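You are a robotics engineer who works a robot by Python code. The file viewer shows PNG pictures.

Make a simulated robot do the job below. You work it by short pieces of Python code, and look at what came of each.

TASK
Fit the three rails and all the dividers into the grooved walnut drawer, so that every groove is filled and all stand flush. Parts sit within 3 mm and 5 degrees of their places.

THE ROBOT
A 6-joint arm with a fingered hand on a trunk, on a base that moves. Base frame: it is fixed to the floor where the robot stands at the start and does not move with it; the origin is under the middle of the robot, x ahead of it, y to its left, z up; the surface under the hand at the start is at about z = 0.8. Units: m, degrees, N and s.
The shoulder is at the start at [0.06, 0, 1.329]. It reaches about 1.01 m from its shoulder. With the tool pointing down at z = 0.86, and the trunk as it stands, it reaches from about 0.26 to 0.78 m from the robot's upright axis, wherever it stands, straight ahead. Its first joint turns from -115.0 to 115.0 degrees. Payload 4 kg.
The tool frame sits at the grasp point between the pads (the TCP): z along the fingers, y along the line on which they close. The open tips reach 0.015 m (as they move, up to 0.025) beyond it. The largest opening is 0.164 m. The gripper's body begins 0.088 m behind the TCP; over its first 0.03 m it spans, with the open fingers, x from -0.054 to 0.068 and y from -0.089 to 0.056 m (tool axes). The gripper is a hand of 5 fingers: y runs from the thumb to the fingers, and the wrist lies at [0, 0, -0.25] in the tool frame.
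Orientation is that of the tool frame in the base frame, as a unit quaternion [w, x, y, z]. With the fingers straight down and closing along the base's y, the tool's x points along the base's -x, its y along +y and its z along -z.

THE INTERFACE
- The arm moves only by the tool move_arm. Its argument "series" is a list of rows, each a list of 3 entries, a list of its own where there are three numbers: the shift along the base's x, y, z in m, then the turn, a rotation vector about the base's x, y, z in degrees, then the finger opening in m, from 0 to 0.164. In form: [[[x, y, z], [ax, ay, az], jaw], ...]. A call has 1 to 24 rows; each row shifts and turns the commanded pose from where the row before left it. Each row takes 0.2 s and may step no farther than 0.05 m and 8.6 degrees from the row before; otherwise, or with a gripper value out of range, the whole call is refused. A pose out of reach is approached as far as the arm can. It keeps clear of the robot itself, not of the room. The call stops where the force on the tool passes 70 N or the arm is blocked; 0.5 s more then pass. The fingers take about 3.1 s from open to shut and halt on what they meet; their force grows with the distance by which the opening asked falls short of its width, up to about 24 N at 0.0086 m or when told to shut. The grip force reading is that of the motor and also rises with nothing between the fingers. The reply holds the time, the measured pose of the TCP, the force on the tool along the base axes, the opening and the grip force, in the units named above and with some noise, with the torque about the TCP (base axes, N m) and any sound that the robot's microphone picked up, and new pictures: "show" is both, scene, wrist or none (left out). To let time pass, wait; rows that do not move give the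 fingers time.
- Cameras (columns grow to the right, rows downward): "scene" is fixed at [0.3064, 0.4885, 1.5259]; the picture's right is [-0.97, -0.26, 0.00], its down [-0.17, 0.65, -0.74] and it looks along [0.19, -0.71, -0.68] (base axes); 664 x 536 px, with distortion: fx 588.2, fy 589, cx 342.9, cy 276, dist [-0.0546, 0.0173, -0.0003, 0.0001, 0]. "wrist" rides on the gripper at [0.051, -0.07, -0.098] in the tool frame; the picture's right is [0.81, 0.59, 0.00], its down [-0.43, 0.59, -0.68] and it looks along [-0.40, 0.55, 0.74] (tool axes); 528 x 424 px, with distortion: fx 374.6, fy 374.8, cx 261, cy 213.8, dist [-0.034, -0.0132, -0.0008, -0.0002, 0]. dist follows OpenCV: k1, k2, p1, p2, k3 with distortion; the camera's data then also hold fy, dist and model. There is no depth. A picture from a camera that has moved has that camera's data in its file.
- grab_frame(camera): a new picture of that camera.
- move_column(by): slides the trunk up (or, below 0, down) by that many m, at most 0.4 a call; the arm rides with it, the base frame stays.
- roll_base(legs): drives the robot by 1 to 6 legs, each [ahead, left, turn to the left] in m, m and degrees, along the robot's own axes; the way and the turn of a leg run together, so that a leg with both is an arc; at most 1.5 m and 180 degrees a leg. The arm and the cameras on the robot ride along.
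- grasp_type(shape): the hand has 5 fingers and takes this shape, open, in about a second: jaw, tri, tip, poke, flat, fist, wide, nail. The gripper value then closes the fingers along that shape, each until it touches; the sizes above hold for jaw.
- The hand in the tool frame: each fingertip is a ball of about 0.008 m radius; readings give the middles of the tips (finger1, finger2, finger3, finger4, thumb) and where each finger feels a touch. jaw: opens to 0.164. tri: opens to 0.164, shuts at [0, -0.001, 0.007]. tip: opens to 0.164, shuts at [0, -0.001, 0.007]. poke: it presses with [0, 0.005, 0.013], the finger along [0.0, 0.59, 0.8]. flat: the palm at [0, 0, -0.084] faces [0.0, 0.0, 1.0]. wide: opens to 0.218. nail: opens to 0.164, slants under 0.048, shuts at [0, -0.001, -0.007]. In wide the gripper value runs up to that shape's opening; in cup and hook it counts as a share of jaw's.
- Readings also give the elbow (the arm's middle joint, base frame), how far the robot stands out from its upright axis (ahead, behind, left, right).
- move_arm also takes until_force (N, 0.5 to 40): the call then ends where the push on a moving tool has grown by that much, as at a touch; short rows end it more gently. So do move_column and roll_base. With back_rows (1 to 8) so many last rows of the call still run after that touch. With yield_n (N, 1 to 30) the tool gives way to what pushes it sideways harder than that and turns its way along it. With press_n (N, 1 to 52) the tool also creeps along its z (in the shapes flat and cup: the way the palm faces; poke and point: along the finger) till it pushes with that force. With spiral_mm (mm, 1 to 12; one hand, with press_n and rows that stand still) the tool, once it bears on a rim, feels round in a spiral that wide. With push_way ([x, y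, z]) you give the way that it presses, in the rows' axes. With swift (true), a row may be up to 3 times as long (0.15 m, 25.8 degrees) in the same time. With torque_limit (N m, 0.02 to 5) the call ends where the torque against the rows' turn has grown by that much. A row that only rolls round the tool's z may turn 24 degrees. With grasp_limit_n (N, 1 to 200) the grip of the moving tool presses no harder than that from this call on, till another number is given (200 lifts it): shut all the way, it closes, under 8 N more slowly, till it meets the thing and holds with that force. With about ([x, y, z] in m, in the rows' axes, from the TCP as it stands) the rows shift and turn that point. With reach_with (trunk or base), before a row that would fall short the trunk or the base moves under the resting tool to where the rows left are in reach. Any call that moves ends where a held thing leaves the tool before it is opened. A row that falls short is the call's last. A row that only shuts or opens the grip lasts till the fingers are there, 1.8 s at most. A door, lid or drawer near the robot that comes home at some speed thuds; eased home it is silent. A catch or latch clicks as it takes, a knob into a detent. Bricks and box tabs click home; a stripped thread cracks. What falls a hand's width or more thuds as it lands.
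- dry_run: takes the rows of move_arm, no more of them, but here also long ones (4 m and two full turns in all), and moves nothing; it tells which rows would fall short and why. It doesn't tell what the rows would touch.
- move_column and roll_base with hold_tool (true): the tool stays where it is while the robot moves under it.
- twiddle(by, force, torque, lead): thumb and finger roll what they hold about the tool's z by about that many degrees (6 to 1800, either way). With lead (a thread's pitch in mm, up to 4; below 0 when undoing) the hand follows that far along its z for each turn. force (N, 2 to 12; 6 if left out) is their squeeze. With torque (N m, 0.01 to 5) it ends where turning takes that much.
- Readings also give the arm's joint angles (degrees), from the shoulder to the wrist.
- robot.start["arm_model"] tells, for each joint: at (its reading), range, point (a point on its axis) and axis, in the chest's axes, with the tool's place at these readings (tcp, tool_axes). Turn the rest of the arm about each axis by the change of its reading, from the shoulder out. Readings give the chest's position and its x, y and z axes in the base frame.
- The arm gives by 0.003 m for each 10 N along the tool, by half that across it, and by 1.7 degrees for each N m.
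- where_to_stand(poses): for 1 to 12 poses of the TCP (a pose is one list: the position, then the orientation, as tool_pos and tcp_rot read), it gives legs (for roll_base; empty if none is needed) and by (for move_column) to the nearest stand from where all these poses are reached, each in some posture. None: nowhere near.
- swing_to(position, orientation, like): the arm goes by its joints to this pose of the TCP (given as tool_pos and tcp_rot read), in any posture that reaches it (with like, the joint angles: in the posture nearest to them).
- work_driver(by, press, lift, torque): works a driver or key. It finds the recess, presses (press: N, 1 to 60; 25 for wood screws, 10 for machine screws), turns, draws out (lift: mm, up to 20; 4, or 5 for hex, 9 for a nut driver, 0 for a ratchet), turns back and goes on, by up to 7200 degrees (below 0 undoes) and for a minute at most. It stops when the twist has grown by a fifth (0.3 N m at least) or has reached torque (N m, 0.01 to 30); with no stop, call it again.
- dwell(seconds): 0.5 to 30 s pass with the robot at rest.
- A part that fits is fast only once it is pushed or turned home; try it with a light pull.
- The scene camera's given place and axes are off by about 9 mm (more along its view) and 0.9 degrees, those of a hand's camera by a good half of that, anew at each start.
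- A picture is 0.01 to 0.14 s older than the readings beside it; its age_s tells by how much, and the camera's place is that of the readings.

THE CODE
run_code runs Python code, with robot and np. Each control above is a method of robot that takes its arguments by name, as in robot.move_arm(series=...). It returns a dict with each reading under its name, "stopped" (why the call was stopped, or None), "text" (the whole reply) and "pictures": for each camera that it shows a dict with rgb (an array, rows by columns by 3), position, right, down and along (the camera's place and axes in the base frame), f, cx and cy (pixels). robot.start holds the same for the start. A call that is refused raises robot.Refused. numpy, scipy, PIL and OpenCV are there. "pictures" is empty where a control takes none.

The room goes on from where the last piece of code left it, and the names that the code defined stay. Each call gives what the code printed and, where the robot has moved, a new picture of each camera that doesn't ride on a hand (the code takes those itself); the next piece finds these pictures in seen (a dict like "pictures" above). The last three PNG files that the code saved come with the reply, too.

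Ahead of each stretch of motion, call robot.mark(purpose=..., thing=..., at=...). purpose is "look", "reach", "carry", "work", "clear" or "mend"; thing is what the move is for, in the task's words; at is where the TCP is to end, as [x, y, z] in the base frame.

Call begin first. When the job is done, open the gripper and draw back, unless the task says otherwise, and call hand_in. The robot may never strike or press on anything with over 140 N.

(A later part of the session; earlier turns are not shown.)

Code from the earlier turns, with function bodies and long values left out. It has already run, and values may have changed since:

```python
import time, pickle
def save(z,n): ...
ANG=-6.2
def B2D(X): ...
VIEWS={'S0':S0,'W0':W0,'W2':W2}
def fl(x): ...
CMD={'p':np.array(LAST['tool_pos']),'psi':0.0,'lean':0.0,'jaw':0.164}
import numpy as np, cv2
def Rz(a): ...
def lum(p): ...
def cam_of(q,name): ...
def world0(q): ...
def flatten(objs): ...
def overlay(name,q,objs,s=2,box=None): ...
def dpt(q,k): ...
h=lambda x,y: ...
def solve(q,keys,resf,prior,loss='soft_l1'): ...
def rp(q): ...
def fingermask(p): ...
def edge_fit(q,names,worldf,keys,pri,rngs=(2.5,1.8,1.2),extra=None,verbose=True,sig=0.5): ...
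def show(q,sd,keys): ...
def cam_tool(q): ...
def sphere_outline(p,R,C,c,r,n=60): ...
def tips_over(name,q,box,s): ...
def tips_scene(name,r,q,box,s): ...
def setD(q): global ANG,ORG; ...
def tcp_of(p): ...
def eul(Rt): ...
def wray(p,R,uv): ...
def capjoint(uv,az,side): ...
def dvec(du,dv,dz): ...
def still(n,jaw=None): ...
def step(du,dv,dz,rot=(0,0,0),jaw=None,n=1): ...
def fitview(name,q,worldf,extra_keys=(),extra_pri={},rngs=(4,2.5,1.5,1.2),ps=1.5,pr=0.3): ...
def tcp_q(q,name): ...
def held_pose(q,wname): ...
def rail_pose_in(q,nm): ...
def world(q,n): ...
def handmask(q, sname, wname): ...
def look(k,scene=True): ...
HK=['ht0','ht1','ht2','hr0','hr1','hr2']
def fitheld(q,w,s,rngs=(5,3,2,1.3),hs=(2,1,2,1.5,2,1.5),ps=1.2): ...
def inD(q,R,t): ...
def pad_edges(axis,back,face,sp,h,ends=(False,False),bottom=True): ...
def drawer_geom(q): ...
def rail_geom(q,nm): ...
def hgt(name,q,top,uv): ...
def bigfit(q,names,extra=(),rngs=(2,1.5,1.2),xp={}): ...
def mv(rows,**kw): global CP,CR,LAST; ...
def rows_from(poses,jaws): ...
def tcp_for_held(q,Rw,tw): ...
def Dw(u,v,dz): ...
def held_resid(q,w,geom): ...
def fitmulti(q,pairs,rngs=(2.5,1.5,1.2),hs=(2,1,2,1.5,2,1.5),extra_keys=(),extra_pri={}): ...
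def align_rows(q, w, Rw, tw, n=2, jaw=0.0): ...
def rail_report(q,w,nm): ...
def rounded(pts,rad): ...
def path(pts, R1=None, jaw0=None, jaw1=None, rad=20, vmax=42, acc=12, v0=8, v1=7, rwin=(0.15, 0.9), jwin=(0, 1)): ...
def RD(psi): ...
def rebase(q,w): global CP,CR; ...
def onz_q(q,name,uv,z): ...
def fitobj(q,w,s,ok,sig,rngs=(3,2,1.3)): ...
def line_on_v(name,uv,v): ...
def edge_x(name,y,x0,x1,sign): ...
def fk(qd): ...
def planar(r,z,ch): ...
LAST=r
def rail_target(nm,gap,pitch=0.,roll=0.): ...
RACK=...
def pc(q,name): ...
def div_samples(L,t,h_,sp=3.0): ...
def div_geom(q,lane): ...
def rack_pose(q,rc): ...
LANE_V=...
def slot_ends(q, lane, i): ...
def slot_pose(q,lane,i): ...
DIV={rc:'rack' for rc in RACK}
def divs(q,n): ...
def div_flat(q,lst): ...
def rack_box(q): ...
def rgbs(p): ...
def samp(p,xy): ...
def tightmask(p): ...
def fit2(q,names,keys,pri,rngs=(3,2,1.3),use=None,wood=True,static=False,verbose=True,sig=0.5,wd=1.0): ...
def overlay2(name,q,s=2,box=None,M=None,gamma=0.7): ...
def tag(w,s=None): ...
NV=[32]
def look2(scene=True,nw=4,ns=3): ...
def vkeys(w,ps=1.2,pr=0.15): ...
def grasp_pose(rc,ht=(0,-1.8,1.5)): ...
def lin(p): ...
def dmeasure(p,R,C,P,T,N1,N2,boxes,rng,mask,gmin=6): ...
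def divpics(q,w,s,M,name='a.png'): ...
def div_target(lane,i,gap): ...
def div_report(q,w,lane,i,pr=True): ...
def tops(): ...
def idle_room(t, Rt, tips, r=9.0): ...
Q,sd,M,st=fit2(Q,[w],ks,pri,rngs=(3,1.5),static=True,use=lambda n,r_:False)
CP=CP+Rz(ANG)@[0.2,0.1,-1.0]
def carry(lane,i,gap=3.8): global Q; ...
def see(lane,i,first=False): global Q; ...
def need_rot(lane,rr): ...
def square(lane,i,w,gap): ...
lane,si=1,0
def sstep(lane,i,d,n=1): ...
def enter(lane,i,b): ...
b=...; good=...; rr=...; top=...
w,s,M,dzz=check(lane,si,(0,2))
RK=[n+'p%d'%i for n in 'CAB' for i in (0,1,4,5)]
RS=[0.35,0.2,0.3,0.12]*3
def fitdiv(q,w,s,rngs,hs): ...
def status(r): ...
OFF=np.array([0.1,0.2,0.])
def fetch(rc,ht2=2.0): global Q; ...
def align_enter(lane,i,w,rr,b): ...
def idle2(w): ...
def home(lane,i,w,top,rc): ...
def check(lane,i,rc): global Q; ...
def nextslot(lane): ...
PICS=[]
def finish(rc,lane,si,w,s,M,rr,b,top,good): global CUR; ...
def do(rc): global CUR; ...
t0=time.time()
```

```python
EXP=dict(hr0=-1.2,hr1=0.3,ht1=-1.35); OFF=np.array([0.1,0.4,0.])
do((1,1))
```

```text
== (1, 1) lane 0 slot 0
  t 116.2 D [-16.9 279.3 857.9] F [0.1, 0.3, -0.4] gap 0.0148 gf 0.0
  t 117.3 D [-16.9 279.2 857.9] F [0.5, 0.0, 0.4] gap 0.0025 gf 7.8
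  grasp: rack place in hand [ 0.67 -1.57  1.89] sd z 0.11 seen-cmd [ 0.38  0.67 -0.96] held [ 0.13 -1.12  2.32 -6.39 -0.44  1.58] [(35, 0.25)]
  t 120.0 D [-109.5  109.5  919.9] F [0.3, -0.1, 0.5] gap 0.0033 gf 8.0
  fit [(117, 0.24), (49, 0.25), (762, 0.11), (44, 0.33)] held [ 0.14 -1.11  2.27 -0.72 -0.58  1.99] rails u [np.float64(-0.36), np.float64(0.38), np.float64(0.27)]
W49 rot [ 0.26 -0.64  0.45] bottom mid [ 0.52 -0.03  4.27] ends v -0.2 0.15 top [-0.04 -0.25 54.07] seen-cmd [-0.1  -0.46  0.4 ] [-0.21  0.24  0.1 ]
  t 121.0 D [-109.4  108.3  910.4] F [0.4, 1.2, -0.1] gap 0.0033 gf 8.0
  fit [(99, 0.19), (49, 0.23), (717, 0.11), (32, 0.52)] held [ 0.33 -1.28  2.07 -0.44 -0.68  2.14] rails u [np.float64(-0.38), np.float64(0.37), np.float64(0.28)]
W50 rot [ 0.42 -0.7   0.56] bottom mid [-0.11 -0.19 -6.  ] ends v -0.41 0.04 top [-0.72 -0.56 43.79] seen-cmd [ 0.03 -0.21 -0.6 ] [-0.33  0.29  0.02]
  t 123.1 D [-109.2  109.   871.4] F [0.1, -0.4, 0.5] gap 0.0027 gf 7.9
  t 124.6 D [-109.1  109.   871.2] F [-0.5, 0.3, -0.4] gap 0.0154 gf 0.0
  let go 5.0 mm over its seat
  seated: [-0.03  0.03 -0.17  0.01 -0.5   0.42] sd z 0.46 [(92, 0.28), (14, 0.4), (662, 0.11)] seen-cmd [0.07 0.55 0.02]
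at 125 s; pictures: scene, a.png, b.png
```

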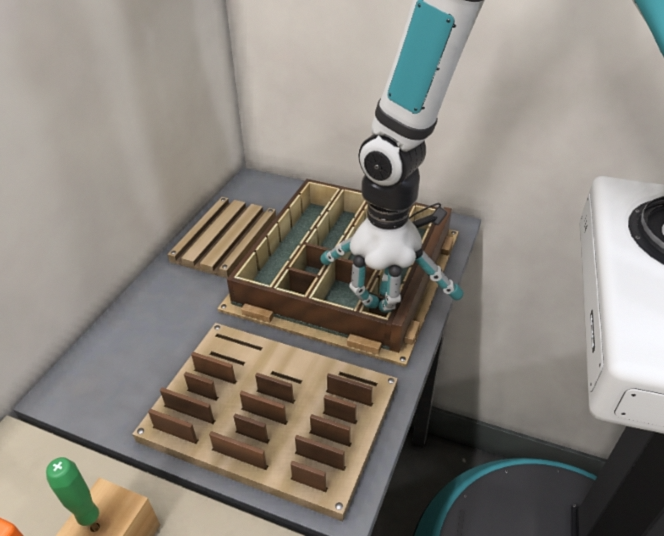

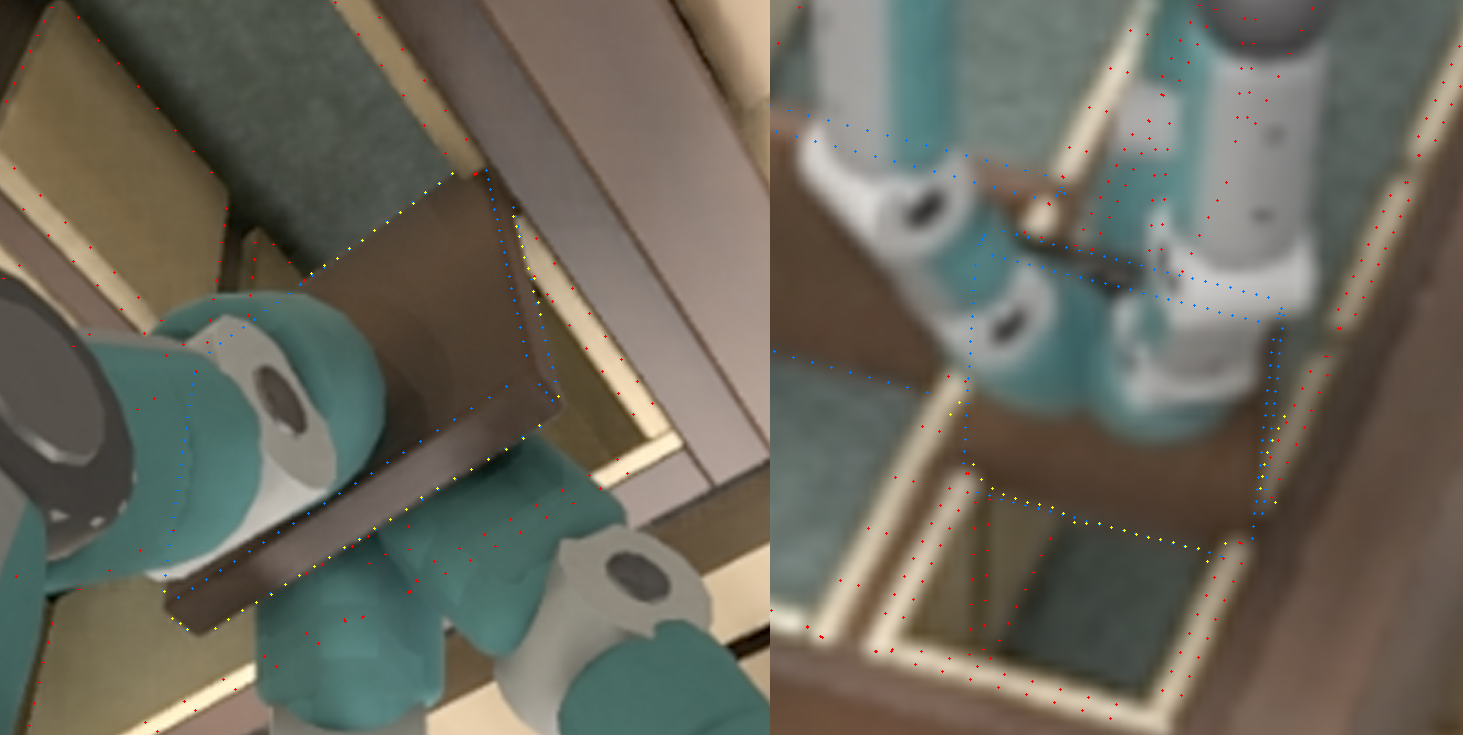

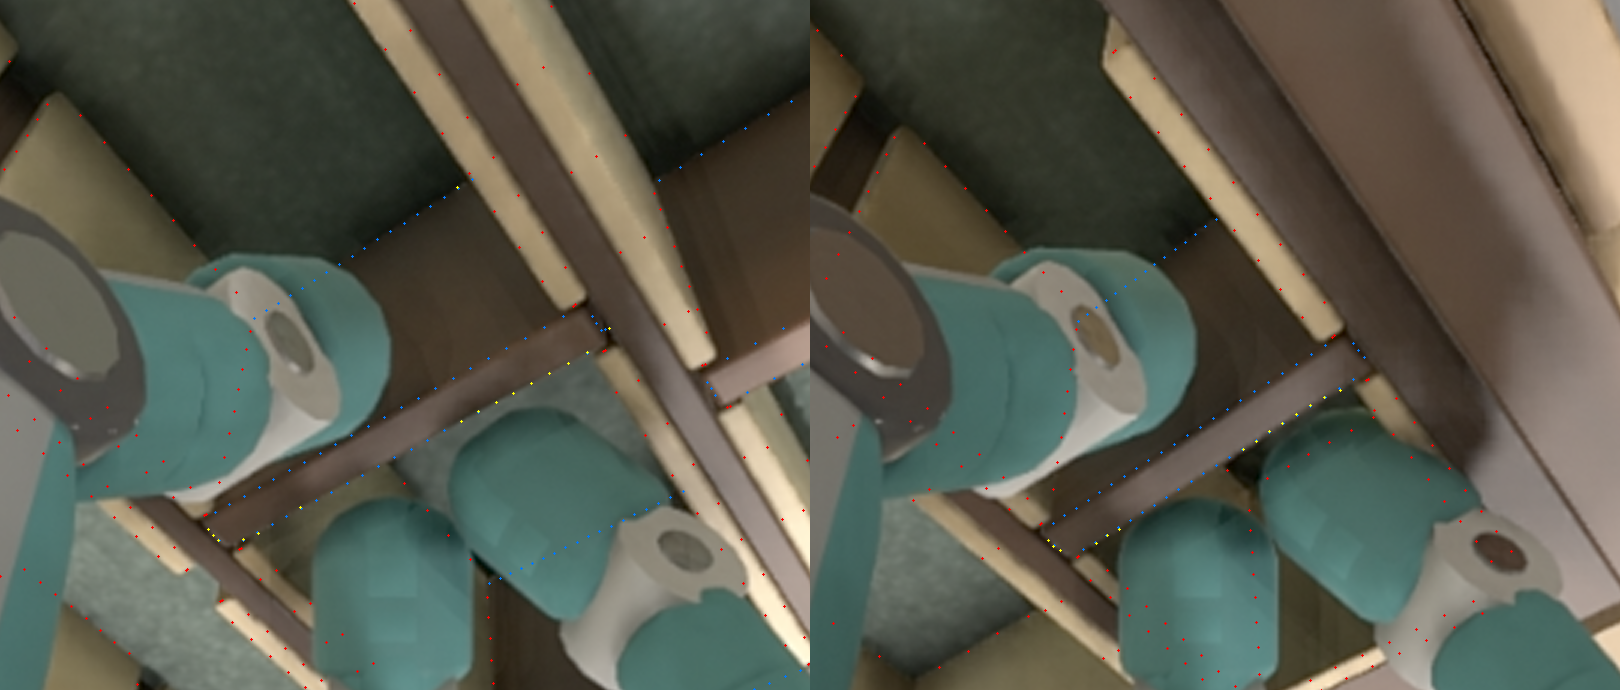

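```python
OFF=np.array([0.1,0.2,0.])
do((1,0)); do((2,0))
```

```text
== (1, 0) lane 3 slot 0
  t 127.2 D [-116.9  279.4  858.7] F [0.1, 0.3, 0.5] gap 0.0146 gf 0.0
  t 128.5 D [-116.9  279.3  858.9] F [-0.5, 0.4, 0.7] gap 0.004 gf 7.8
  grasp: rack place in hand [ 0.92 -1.82  2.01] sd z 0.12 seen-cmd [ 0.63  0.91 -0.39] held [ 0.84 -0.42  2.22 -1.71 -0.6  -0.49] [(42, 0.33)]
  t 131.9 D [100.3  78.4 921. ] F [-0.1, 0.1, 0.6] gap 0.004 gf 7.8
  fit [(132, 0.25), (62, 0.16), (984, 0.12), (46, 0.19)] held [ 0.79 -0.72  1.68 -0.73  1.18  0.14] rails u [np.float64(-0.22), np.float64(0.41), np.float64(0.3)]
W53 rot [0.23 0.95 0.41] bottom mid [-0.58 -0.43  4.66] ends v -0.67 -0.19 top [ 0.25 -0.63 54.45] seen-cmd [ 0.23 -1.23  0.29] [-0.24  0.08 -0.24]
shift [-0.27  0.63 -3.04] turn [-0.23 -0.95 -0.41]
  t 133.1 D [ 99.7  80.1 910.3] F [0.1, 0.0, 0.1] gap 0.0034 gf 7.9
  fit [(123, 0.29), (60, 0.17), (969, 0.12), (45, 0.24)] held [ 0.86 -0.49  1.55 -1.4   0.97 -0.2 ] rails u [np.float64(-0.22), np.float64(0.4), np.float64(0.3)]
W54 rot [-0.64 -0.31  0.08] bottom mid [ 0.18 -0.74 -5.54] ends v -0.79 -0.7 top [-0.09 -0.19 44.26] seen-cmd [ 0.14 -1.03 -0.38] [-0.21 -0.03  0.16]
  t 134.7 D [100.1  81.  879.5] F [-2.1, 0.5, 0.6] gap 0.0034 gf 7.6
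  t 136.2 D [100.2  80.9 879.9] F [-0.1, -0.5, 0.3] gap 0.0149 gf 0.0
  let go 14.9 mm over its seat
  seated: [ 0.89 -0.35 -0.04 -0.27 -0.18  0.  ] sd z 0.41 [(112, 0.36), (22, 0.16), (911, 0.11)] seen-cmd [ 0.76 -0.47 -0.71]
== (2, 0) lane 0 slot 1
  t 139.5 D [-116.8  315.1  858. ] F [0.5, -1.3, -0.5] gap 0.0148 gf 0.0
  t 140.8 D [-116.6  315.2  857.8] F [-0.6, -0.2, -0.6] gap 0.0041 gf 8.5
  grasp: rack place in hand [ 0.44 -1.76  1.64] sd z 0.13 seen-cmd [ 0.15  0.86 -0.77] held [ 0.03 -0.61  1.78 -3.17 -0.21 -0.71] [(33, 0.17)]
  t 144.0 D [-109.2   65.4  919.3] F [0.0, 0.0, 0.3] gap 0.0032 gf 8.0
  fit [(172, 0.21), (61, 0.22), (806, 0.12), (39, 0.28)] held [ 0.15 -0.65  1.65 -1.77  2.23  0.61] rails u [np.float64(-0.41), np.float64(0.4), np.float64(0.22)]
W57 rot [-0.76  2.15  0.91] bottom mid [-1.79  0.05  3.46] ends v -0.3 0.41 top [ 0.07  0.73 53.22] seen-cmd [ 0.14  0.08 -0.53] [-0.18  0.24 -0.35]
shift [-0.11 -0.76 -1.81] turn [ 0.8  -2.14 -0.91]
  t 145.3 D [-110.2   65.2  910.4] F [-0.2, -0.3, -0.4] gap 0.0033 gf 8.1
  fit [(174, 0.16), (56, 0.16), (796, 0.11), (35, 0.15)] held [ 0.2  -0.69  1.57 -1.75  1.98  0.5 ] rails u [np.float64(-0.43), np.float64(0.42), np.float64(0.22)]
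W58 rot [ 0.09 -0.45 -0.03] bottom mid [ 0.18 -0.11 -4.06] ends v -0.1 -0.12 top [-0.21 -0.18 45.74] seen-cmd [-0.05 -0.01  0.33] [-0.11  0.05 -0.27]
  t 147.3 D [-108.2   64.1  874.8] F [-0.4, -0.3, 0.1] gap 0.0033 gf 8.2
  t 148.8 D [-108.3   64.   874.9] F [-0.6, 0.8, 0.6] gap 0.0139 gf 0.0
  let go 9.0 mm over its seat
  seated: [-0.18  0.13  0.07 -0.2   0.13  0.02] sd z 0.43 [(157, 0.2), (17, 0.2), (749, 0.11)] seen-cmd [ 0.44 -0.09 -0.39]
at 149 s; pictures: scene, a.png, b.png
```

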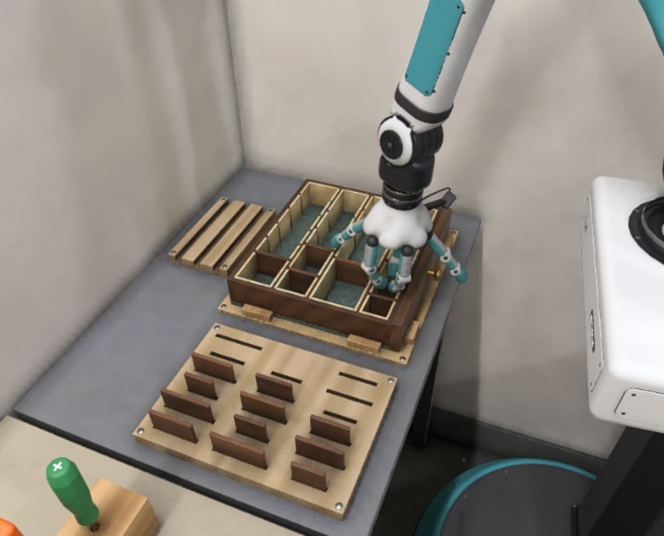

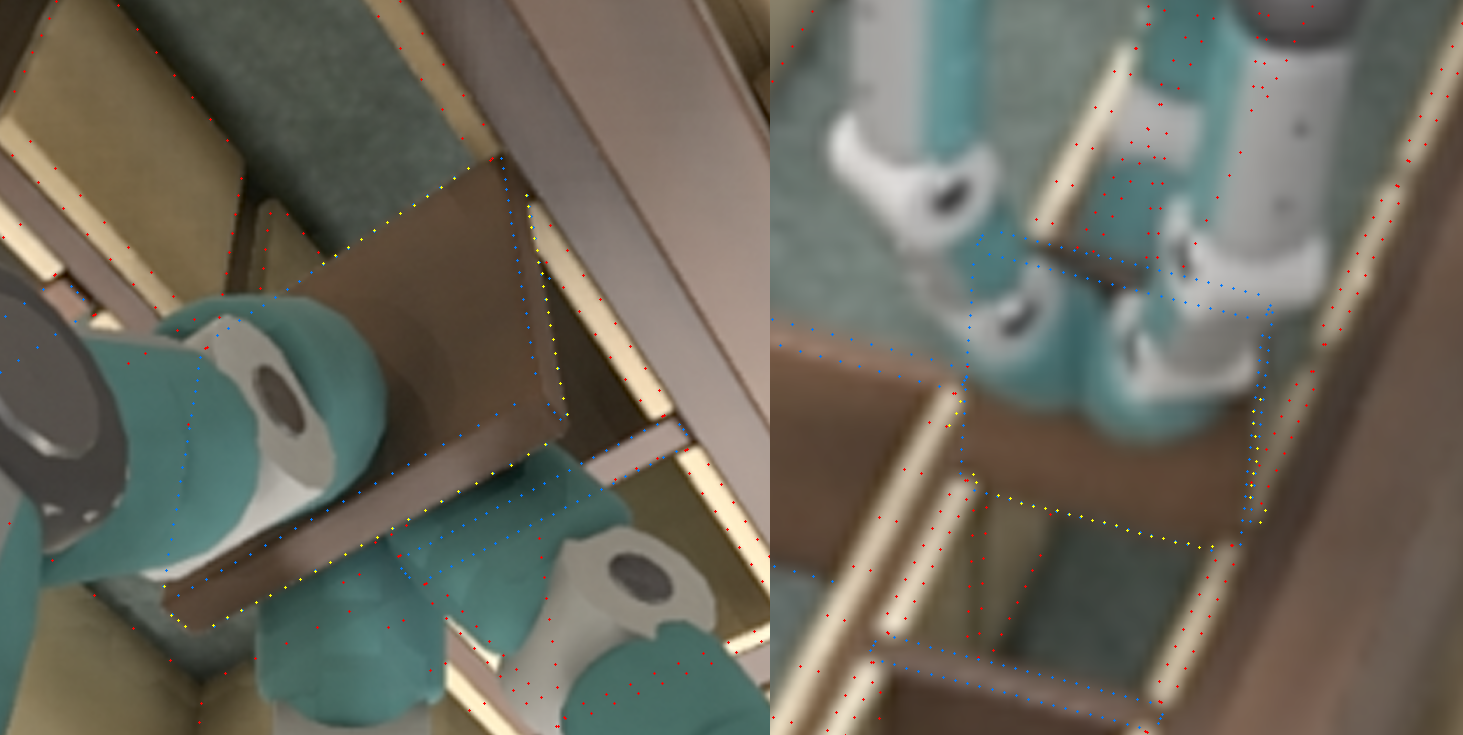

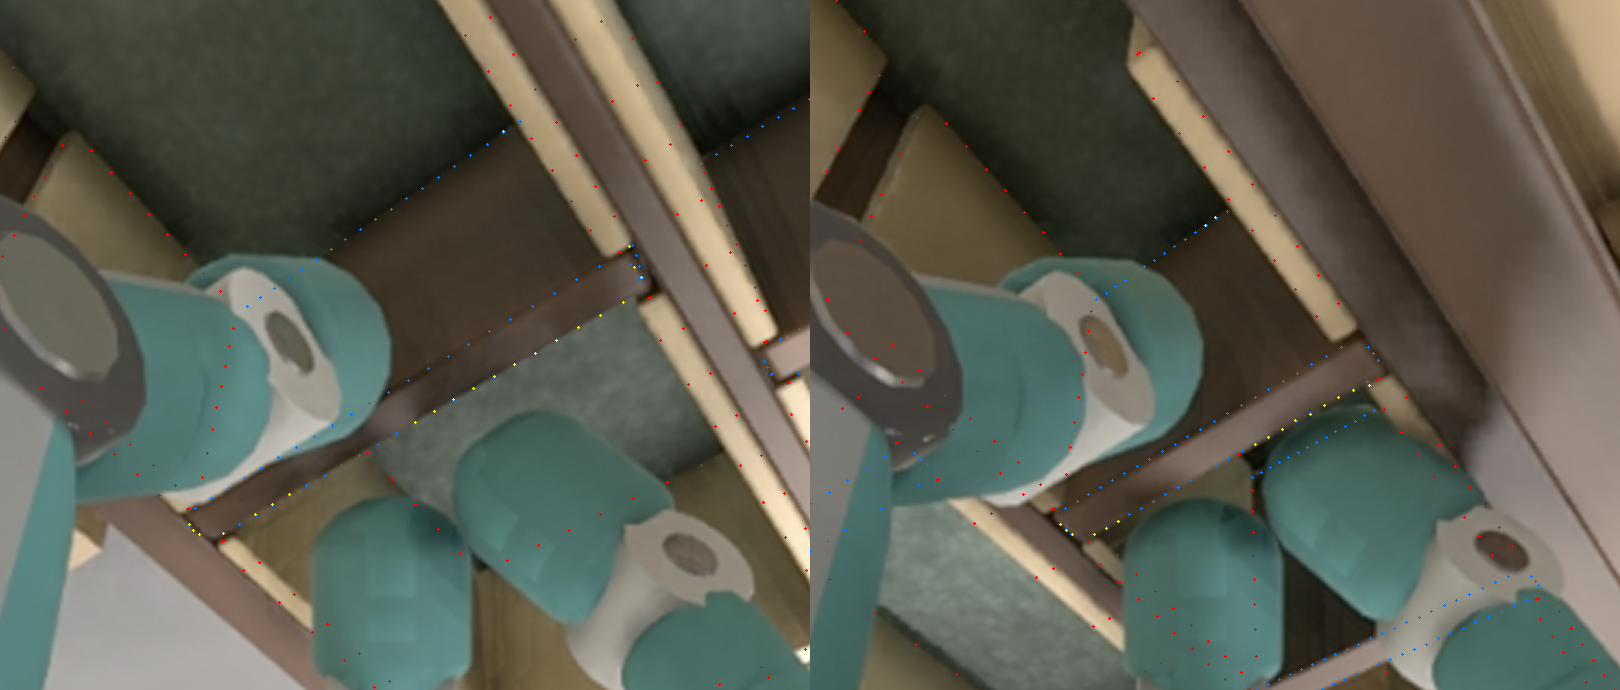

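```python
EXP=dict(hr0=-1.2,hr1=0.8,ht1=-1.0); OFF=np.array([0.1,0.0,0.])
def grasp_pose(rc,ht=(0,-1.8,1.5)):
    R,t=rack_pose(Q,rc); Rt=RD(Q['kyaw']); return t-Rt@np.array(ht,float)+Rz(ANG)@[-0.5,-0.5,0],Rt
do((2,1)); do((2,2)); do((3,2))
```

```text
== (2, 1) lane 2 slot 2
  t 151.8 D [-19.  314.5 858.5] F [-0.3, 0.0, -0.1] gap 0.0149 gf 0.2
  t 153.1 D [-19.1 314.2 858.4] F [0.3, -0.3, 0.8] gap 0.0036 gf 8.0
  grasp: rack place in hand [-0.64  1.09  2.15] sd z 0.14 seen-cmd [-0.44 -1.48 -0.7 ] held [-0.87 -1.38  2.16 -0.94 -0.31 -0.57] [(38, 0.29)]
  t 157.4 D [ 32.  -18.4 918.8] F [0.9, 0.1, -0.6] gap 0.0038 gf 7.6
  fit [(270, 0.24), (60, 0.21), (951, 0.11), (52, 0.38)] held [-0.99 -1.16  1.52 -0.02  1.15 -0.28] rails u [np.float64(-0.22), np.float64(0.39), np.float64(0.17)]
W61 rot [0.99 0.57 0.25] bottom mid [-0.56  1.65  3.02] ends v 1.52 1.77 top [-0.06  0.79 52.81] seen-cmd [-0.19  0.88 -1.43] [-0.19  0.22 -0.31]
  t 158.4 D [ 31.7 -19.3 910.2] F [-0.4, -0.9, -0.1] gap 0.0042 gf 8.0
  fit [(272, 0.22), (57, 0.14), (937, 0.11), (45, 0.43)] held [-1.2  -1.05  1.37 -0.7   1.55 -1.09] rails u [np.float64(-0.21), np.float64(0.39), np.float64(0.14)]
W62 rot [ 0.27  0.96 -0.52] bottom mid [-0.43  0.15 -4.46] ends v 0.4 -0.1 top [ 0.4  -0.09 45.34] seen-cmd [-0.35  1.07 -0.84] [-0.23  0.2  -0.3 ]
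  t 160.3 D [ 30.8 -19.8 875.1] F [-0.3, 1.5, 0.0] gap 0.0042 gf 7.6
  t 161.8 D [ 31.1 -20.3 875.4] F [0.6, 0.8, 1.4] gap 0.0155 gf 0.1
  let go 9.2 mm over its seat
  seated: [ 0.08 -0.14 -0.09 -0.17 -0.2   0.1 ] sd z 0.45 [(275, 0.24), (14, 0.35), (862, 0.11)] seen-cmd [ 0.49 -0.17 -0.6 ]
== (2, 2) lane 3 slot 1
  t 165.8 D [ 83.5 314.2 859. ] F [-1.0, 1.2, 0.6] gap 0.0156 gf 0.0
  t 167.3 D [ 83.6 314.  858.8] F [-0.5, 0.0, 0.1] gap 0.0013 gf 8.1
  grasp: rack place in hand [1.16 0.72 2.61] sd z 0.18 seen-cmd [ 1.37 -1.12 -0.69] held [ 0.77 -1.12  2.6   0.2  -0.35 -0.8 ] [(42, 0.28)]
  t 171.1 D [102.4  36.2 920.1] F [-0.4, 0.5, -0.4] gap 0.0011 gf 7.9
  fit [(163, 0.32), (61, 0.15), (995, 0.11), (49, 0.21)] held [ 0.58 -1.5   1.85  1.75  1.91 -0.94] rails u [np.float64(-0.21), np.float64(0.38), np.float64(0.26)]
W65 rot [ 2.77  1.07 -0.44] bottom mid [-0.5   2.16  4.66] ends v 2.4 1.92 top [ 0.42 -0.26 54.39] seen-cmd [0.24 0.27 0.05] [-0.17 -0.05 -0.34]
shift [-0.47  0.35 -1.86] turn [-2.76 -1.1   0.44]
  t 171.8 D [100.1  37.  918. ] F [0.6, -0.3, 0.3] gap 0.0011 gf 8.0
  fit [(163, 0.3), (60, 0.13), (983, 0.11), (49, 0.27)] held [ 0.59 -1.66  1.67  1.8   1.97 -0.93] rails u [np.float64(-0.21), np.float64(0.4), np.float64(0.28)]
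W66 rot [-0.08  0.15  0.35] bottom mid [-0.44  0.44  2.96] ends v 0.23 0.65 top [-0.3   0.51 52.76] seen-cmd [-0.06  0.91  0.02] [-0.29  0.02  0.05]
  t 172.9 D [ 99.7  38.8 909.8] F [0.5, -0.6, 0.4] gap 0.0011 gf 7.9
  fit [(152, 0.33), (56, 0.18), (962, 0.11), (43, 0.37)] held [ 0.67 -1.71  1.54  1.43  1.44 -1.08] rails u [np.float64(-0.21), np.float64(0.39), np.float64(0.24)]
W67 rot [-0.41 -0.34  0.2 ] bottom mid [-0.49  0.41 -5.24] ends v 0.29 0.52 top [-0.79  0.76 44.56] seen-cmd [-0.85  1.21 -0.14] [-0.26  0.07 -0.  ]
  t 174.6 D [101.2  36.8 879.4] F [-1.3, 0.3, 0.1] gap 0.0011 gf 7.8
  t 176.1 D [101.6  36.4 878.9] F [-0.5, 0.8, 0.2] gap 0.0163 gf 0.1
  let go 13.6 mm over its seat
  seated: [ 0.2  -0.5   0.79 -0.21 -0.18 -0.27] sd z 0.42 [(134, 0.45), (23, 0.17), (915, 0.11)] seen-cmd [ 0.49  0.52 -0.75]
== (3, 2) lane 0 slot 2
  t 179.9 D [ 82.5 351.7 859. ] F [0.7, 0.8, 0.1] gap 0.0163 gf 0.1
  t 181.0 D [ 80.9 349.3 858.7] F [-0.2, 0.0, 0.6] gap 0.0045 gf 8.4
  grasp: rack place in hand [0.15 0.28 3.02] sd z 0.17 seen-cmd [ 0.36 -0.68 -0.28] held [-0.89 -1.7   2.76  2.72 -0.22  0.79] [(37, 0.21)]
  t 185.4 D [-111.1   22.8  919. ] F [-0.5, -0.4, -0.6] gap 0.0044 gf 7.7
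  fit [(262, 0.15), (59, 0.18), (873, 0.1), (42, 0.26)] held [-0.67 -0.89  2.61  0.02 -1.59  0.43] rails u [np.float64(-0.31), np.float64(0.4), np.float64(0.29)]
W70 rot [ 1.2  -2.04 -0.52] bottom mid [0.23 2.61 3.56] ends v 2.83 2.4 top [-1.55  1.58 53.32] seen-cmd [-1.38  1.47 -0.42] [-0.    0.35 -0.07]
shift [ 1.65 -1.5  -0.71] turn [-1.23  2.02  0.52]
  t 186.3 D [-108.    21.5  919.3] F [0.0, 0.2, -0.4] gap 0.0036 gf 8.3
  fit [(263, 0.17), (58, 0.16), (867, 0.11), (43, 0.25)] held [-0.64 -1.05  2.58  0.61 -1.43  0.3 ] rails u [np.float64(-0.35), np.float64(0.41), np.float64(0.29)]
W71 rot [ 0.61 -0.15 -0.18] bottom mid [1.25 0.68 2.88] ends v 0.75 0.61 top [ 1.12  0.15 52.68] seen-cmd [-0.26  1.79 -0.39] [ 0.02  0.04 -0.13]
  t 187.2 D [-109.8   21.7  910.1] F [-0.5, -0.6, 0.1] gap 0.0043 gf 8.0
  fit [(279, 0.17), (55, 0.1), (862, 0.11), (34, 0.36)] held [-0.59 -0.99  2.47  0.35 -1.46  0.5 ] rails u [np.float64(-0.36), np.float64(0.42), np.float64(0.29)]
W72 rot [ 0.34 -0.14 -0.01] bottom mid [ 0.01 -0.04 -5.5 ] ends v -0.04 -0.04 top [-0.12 -0.33 44.3 ] seen-cmd [-0.02  1.36 -0.8 ] [-0.    0.08 -0.1 ]
  t 189.2 D [-110.3   19.9  872.5] F [0.2, 1.6, 1.3] gap 0.0044 gf 8.2
  t 190.7 D [-112.6   20.2  871.4] F [-3.9, 1.8, -0.8] gap 0.0151 gf 0.0
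  let go 5.0 mm over its seat
  seated: [-0.15  0.12  0.09 -0.11  0.11  0.01] sd z 0.47 [(239, 0.22), (18, 0.24), (818, 0.1)] seen-cmd [-2.11  1.63 -1.49]
at 191 s; pictures: scene, a.png, b.png
```

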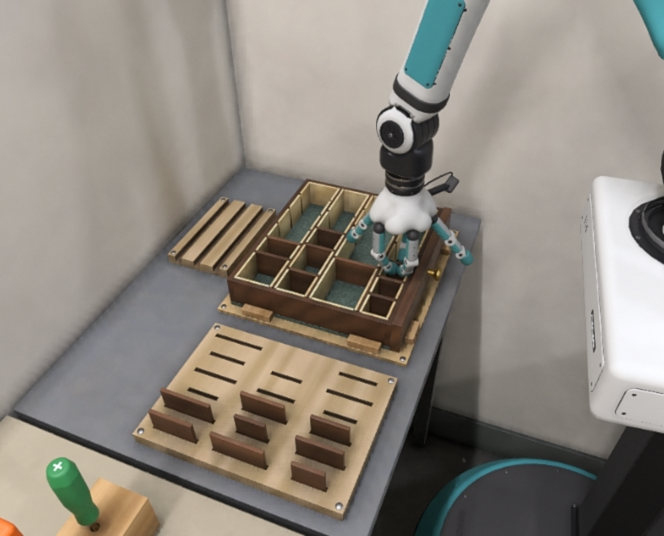

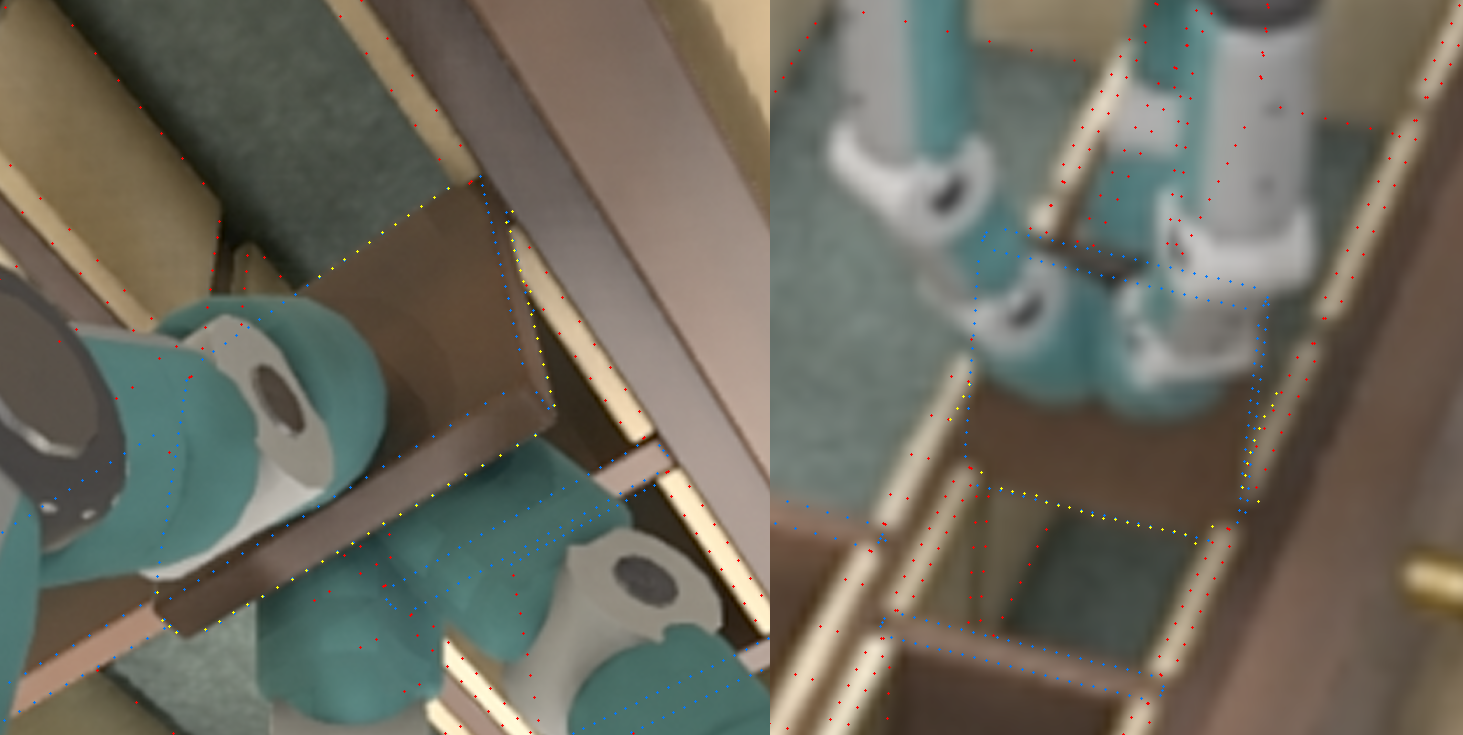

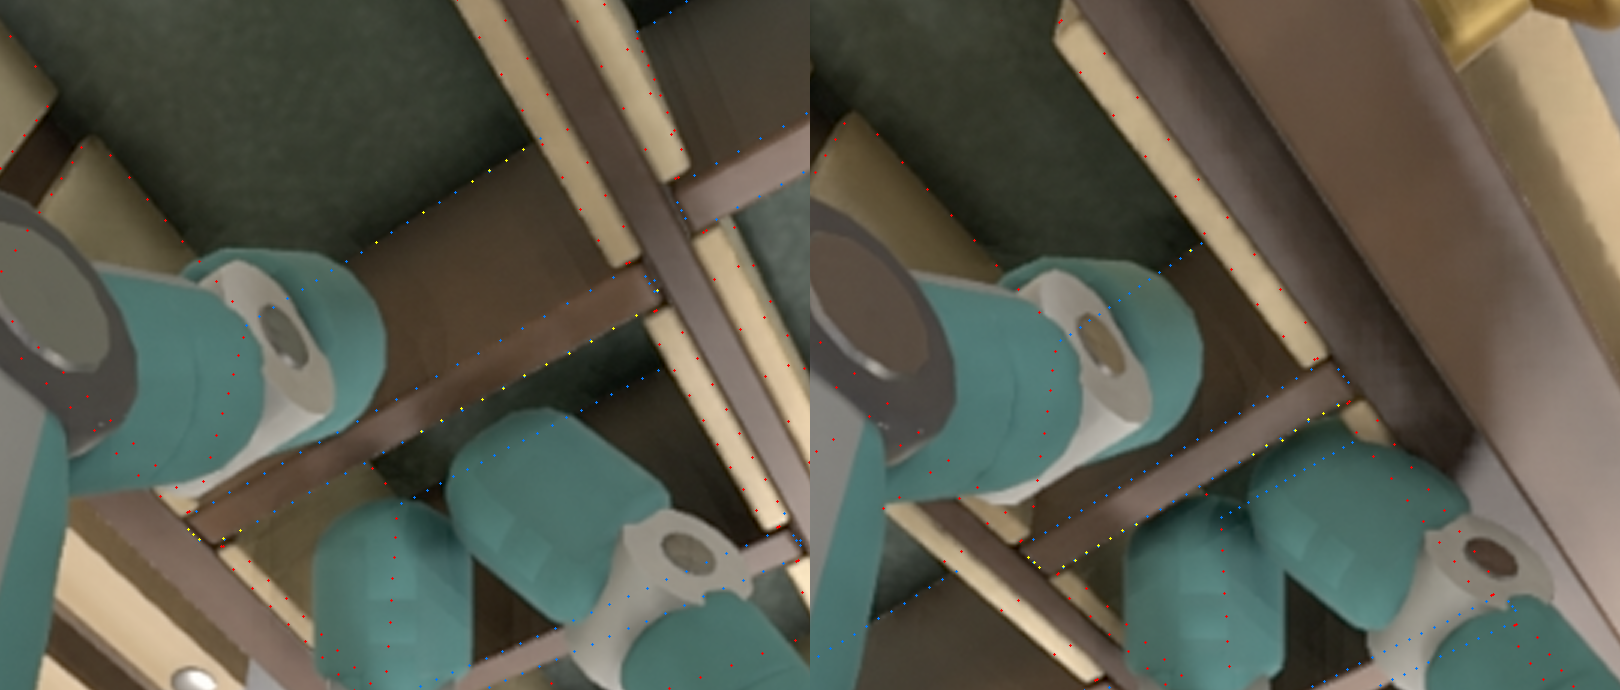

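```python
print(LAST['text']); w='W%d'%(NV[0]-1); s='S%d'%(NV[0]-1); t,Rt=tcp_q(Q,w)
for tip in LAST['fingertips']: print((Rz(ANG).T@(t+Rt@(np.array(tip)*1000)-Dw(0,0,0))).round(1))
print(B2D(CP/1000),B2D(t/1000))
save(overlay2(s,Q,8,(315,190,475,310)),'a.png')
```

```text
time: 190.7
tool_pos: [0.4069, -0.2705, 0.8714]
tcp_rot: [-0.015, 0.05, 0.999, 0.002]
force: [-3.9, 1.8, -0.8]
mean force: [-0.59, 0.89, -0.25]
moment: [0.1, 0.26, -0.09]
finger_gap: 0.0151
grip_force: 0.0
shape: tri
fingertips: [[0.1049, -0.0332, -0.0043], [0.0076, 0.0116, 0.0057], [-0.0086, 0.0128, 0.0068], [-0.098, -0.0312, 0.0011], [-0.0003, -0.0149, 0.0061]]
touch: [-, [0.0171, 0.0168, 0.0059], -, [-0.1074, -0.0302, 0.0049], -]
joint angles: [26.3, 35.4, 0.0, 127.2, -1.1, 19.0, -109.3]
elbow: [0.2713, -0.2028, 1.4983]
joints allow a turn about the tool's z of: [280.0, -60.0]
trunk travel left (down, up): [-0.759, 0.231]
robot x, y, heading: [0.0007, -0.0972, -0.2]
stands out: [0.515, 0.353, 0.314, 0.314]
chest position: [0.0009, -0.0986, 1.2297]
chest axes: [[1.0, 0.0015, -0.0008], [-0.0015, 1.0, -0.0002], [0.0008, 0.0002, 1.0]]
[-217.   -12.1   13.9]
[-120.2   33.2    1.3]
[-104.    34.4   -0.2]
[-14.3  -9.2   2.9]
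[-112.2    6.7    0.6]
[[-110.2491   19.9517  872.7383]] [[-112.3639   21.5838  871.2473]]
at 191 s; pictures: a.png
```

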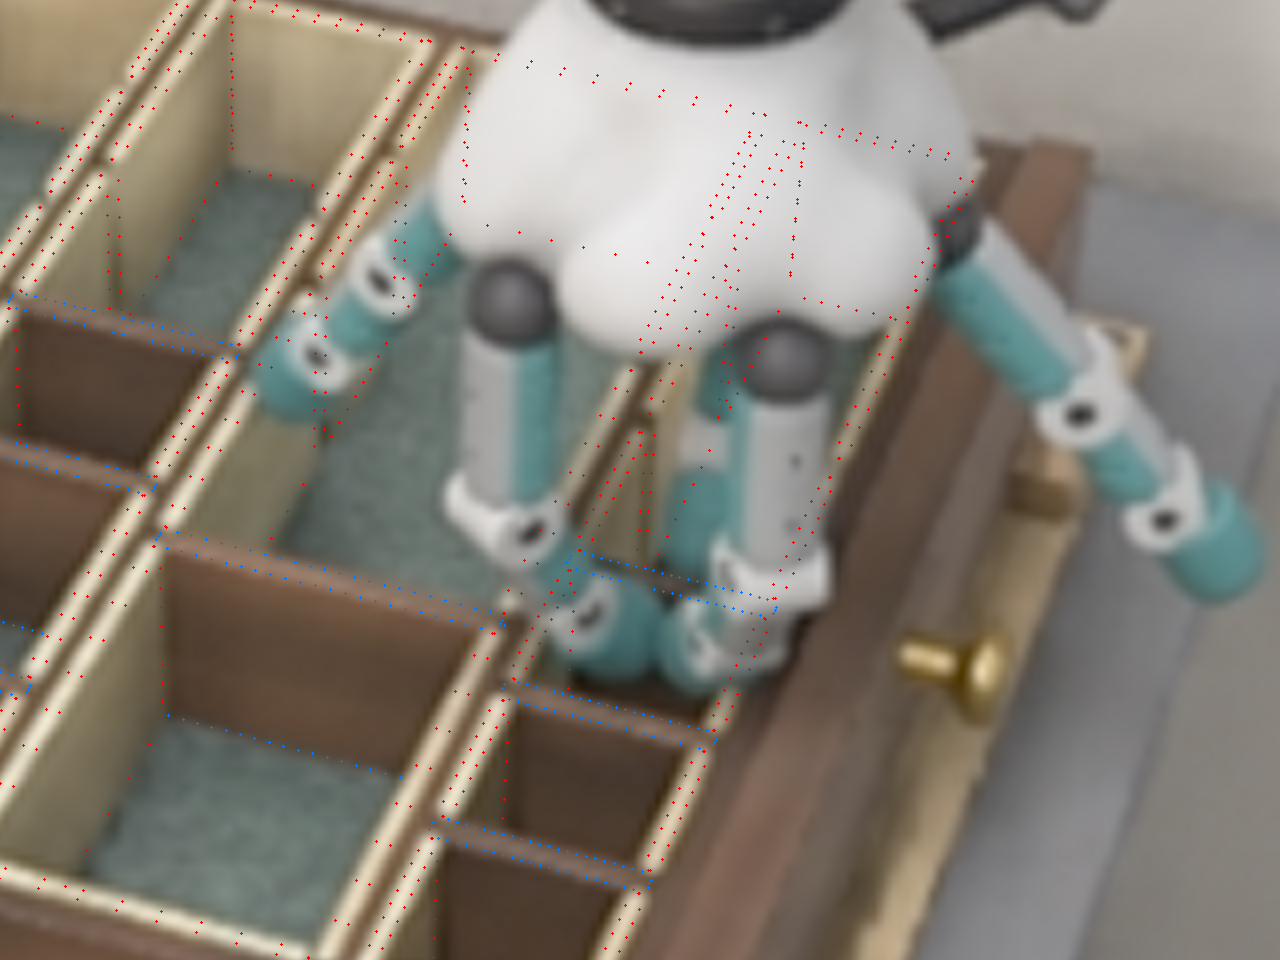

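```python
robot.mark(purpose='clear',thing='divider',at=fl((CP+[0,0,18])/1000))
r=mv(step(0,0,2.5)+step(0,0,3.5)+step(0,0,5)+step(0,0,7)); print(r['fingertips'],r.get('touch'))
def idle2(w):
    t,Rt=tcp_q(Q,w); out=idle_room(t,Rt,LAST['fingertips'])
    for x,y,z in ((92,-30,4),(97,-32,2),(102,-33.5,-1.5),(107,-35,-5),(112,-37,-9)):
        out=min(out,idle_room(t,Rt,[[x/1000,y/1000,z/1000],0,0,[-x/1000,y/1000,z/1000]])+0.5)
    return out
w,s=look2(); ks,pri=vkeys(w); RK2=[n+'p%d'%i for n in 'CAB' for i in range(6)]
pri.update({k:(0,sg) for k,sg in zip(RK2,[0.6,0.4,2,0.5,0.5,0.2]*3)})
qq,sd,M,st=fit2(Q,[w,s],ks+RK2,pri,rngs=(4,2.5,1.5),use=lambda n,r_:False); show(qq,sd,RK2); print('seen-cmd',Rz(ANG).T@(tcp_q(qq,w)[0]-CP))
save(overlay2(w,qq,2),'a.png')
```

```text
t 192.0 D [-108.9   19.8  889.2] F [0.7, 0.0, 0.7] gap 0.0147 gf 0.0
[[0.1126, -0.0368, -0.0114], [0.0084, 0.013, 0.0067], [-0.0086, 0.0128, 0.0068], [-0.1126, -0.0363, -0.0108], [-0.0003, -0.0149, 0.0061]] None
W74w (258, 0.22); S74w (816, 0.22)
Cp0=0.07(0.16)  Cp1=-0.69(0.13)  Cp2=0.07(0.30)  Cp3=0.07(0.14)  Cp4=0.16(0.23)  Cp5=0.01(0.08)  Ap0=0.84(0.17)  Ap1=-0.42(0.18)  Ap2=0.08(0.26)  Ap3=-0.08(0.14)  Ap4=-0.15(0.29)  Ap5=-0.06(0.11)  Bp0=0.99(0.12)  Bp1=-0.74(0.20)  Bp2=0.36(0.18)  Bp3=-0.03(0.09)  Bp4=0.04(0.37)  Bp5=0.01(0.07)
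seen-cmd [-0.4567  0.4469 -0.4657]
at 192 s; pictures: scene, a.png
```

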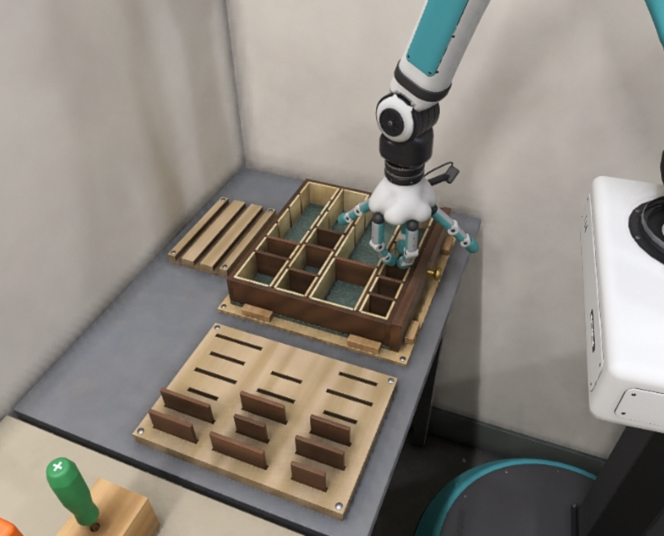

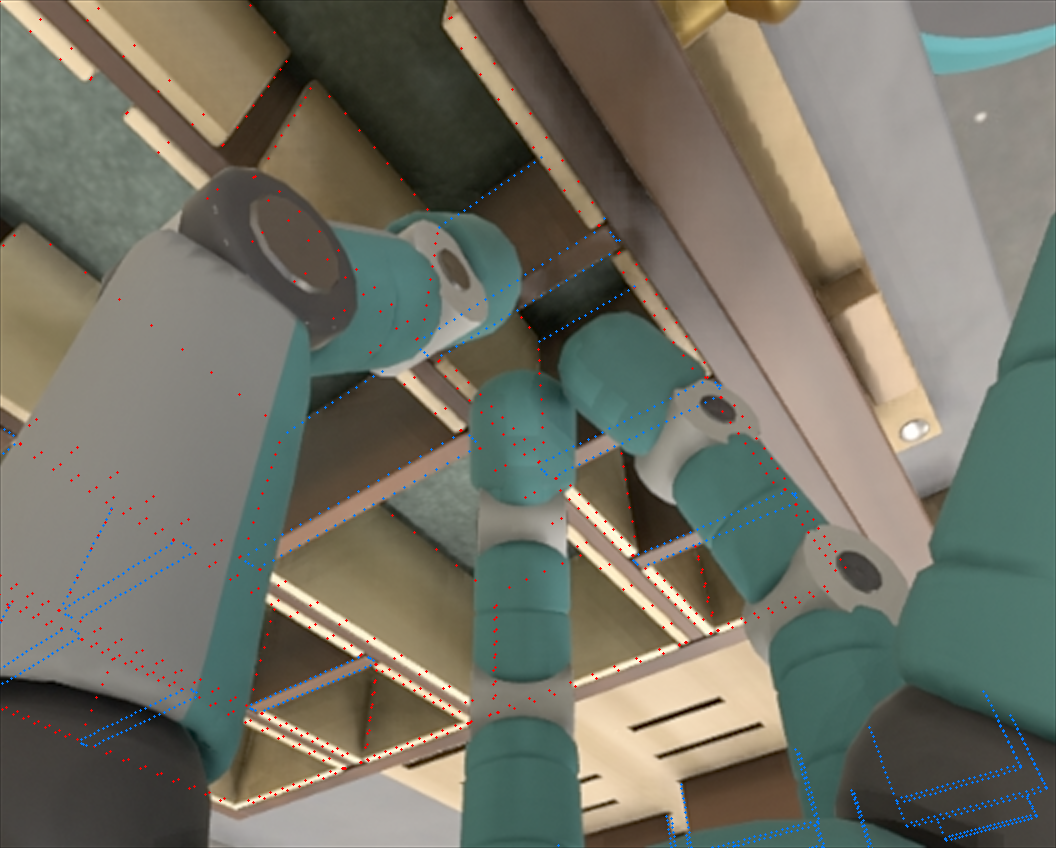

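```python
RB=(Q['dx'],Q['dy'],Q['dz'],Q['dyaw'])
def rack_pose(q,rc):
    R=Rz(RB[3]+q['kyaw']); o=np.array(RB[:3])+Rz(RB[3])@[q['ku'],q['kv'],q['kz']]
    return R,o+R@[(rc[1]-1)*q['kpu'],(rc[0]-2.5)*q['kpv'],0]
DK=['dx','dy','dyaw']
pri2=dict(pri); pri2.update({k:(Q[k],sg) for k,sg in zip(DK,(2,2,0.5))})
qq,sd,M,st=fit2(Q,[w,s],ks+RK2+DK,pri2,rngs=(3,2,1.5),use=lambda n,r_:False); show(qq,sd,RK2+DK)
print('drawer moved',(Rz(ANG).T@[qq['dx']-Q['dx'],qq['dy']-Q['dy'],0]).round(2),qq['dyaw']-Q['dyaw'])
for sn in ('S32','S51','S63','S68','S72','S73'):
    p2={k:v for k,v in pri2.items() if k in RK2+DK}
    q3,sd3,M3,st3=fit2(Q,[sn],RK2+DK,p2,rngs=(2,1.5),use=lambda n,r_:False,verbose=False)
    print(sn,st3,(Rz(ANG).T@[q3['dx']-Q['dx'],q3['dy']-Q['dy'],0]).round(2),round(q3['dyaw']-Q['dyaw'],2))
```

```text
W74w (259, 0.18); S74w (823, 0.1)
Cp0=-0.39(0.16)  Cp1=-0.63(0.12)  Cp2=0.09(0.31)  Cp3=0.01(0.14)  Cp4=0.06(0.22)  Cp5=0.07(0.08)  Ap0=-0.03(0.18)  Ap1=-0.28(0.19)  Ap2=-0.06(0.26)  Ap3=-0.04(0.14)  Ap4=-0.11(0.29)  Ap5=0.00(0.11)  Bp0=0.13(0.14)  Bp1=-0.59(0.20)  Bp2=0.10(0.18)  Bp3=-0.04(0.09)  Bp4=0.07(0.37)  Bp5=0.06(0.07)  dx=517.64(0.06)  dy=-303.13(0.10)  dyaw=-6.18(0.03)
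drawer moved [ 1.   -0.34  0.  ] -0.03990847539509623
S32 {('S32', 'w'): (605, 0.11)} [ 0.03 -0.02  0.  ] -0.03
S51 {('S51', 'w'): (659, 0.11)} [ 0.05 -0.02  0.  ] -0.03
S63 {('S63', 'w'): (861, 0.11)} [ 0.03 -0.06  0.  ] -0.04
S68 {('S68', 'w'): (918, 0.1)} [ 0.01 -0.09  0.  ] -0.05
S72 {('S72', 'w'): (863, 0.1)} [ 0.03 -0.04  0.  ] -0.03
S73 {('S73', 'w'): (820, 0.1)} [ 0.04 -0.06  0.  ] -0.02
at 192 s; pictures: none, as the robot has not moved
```

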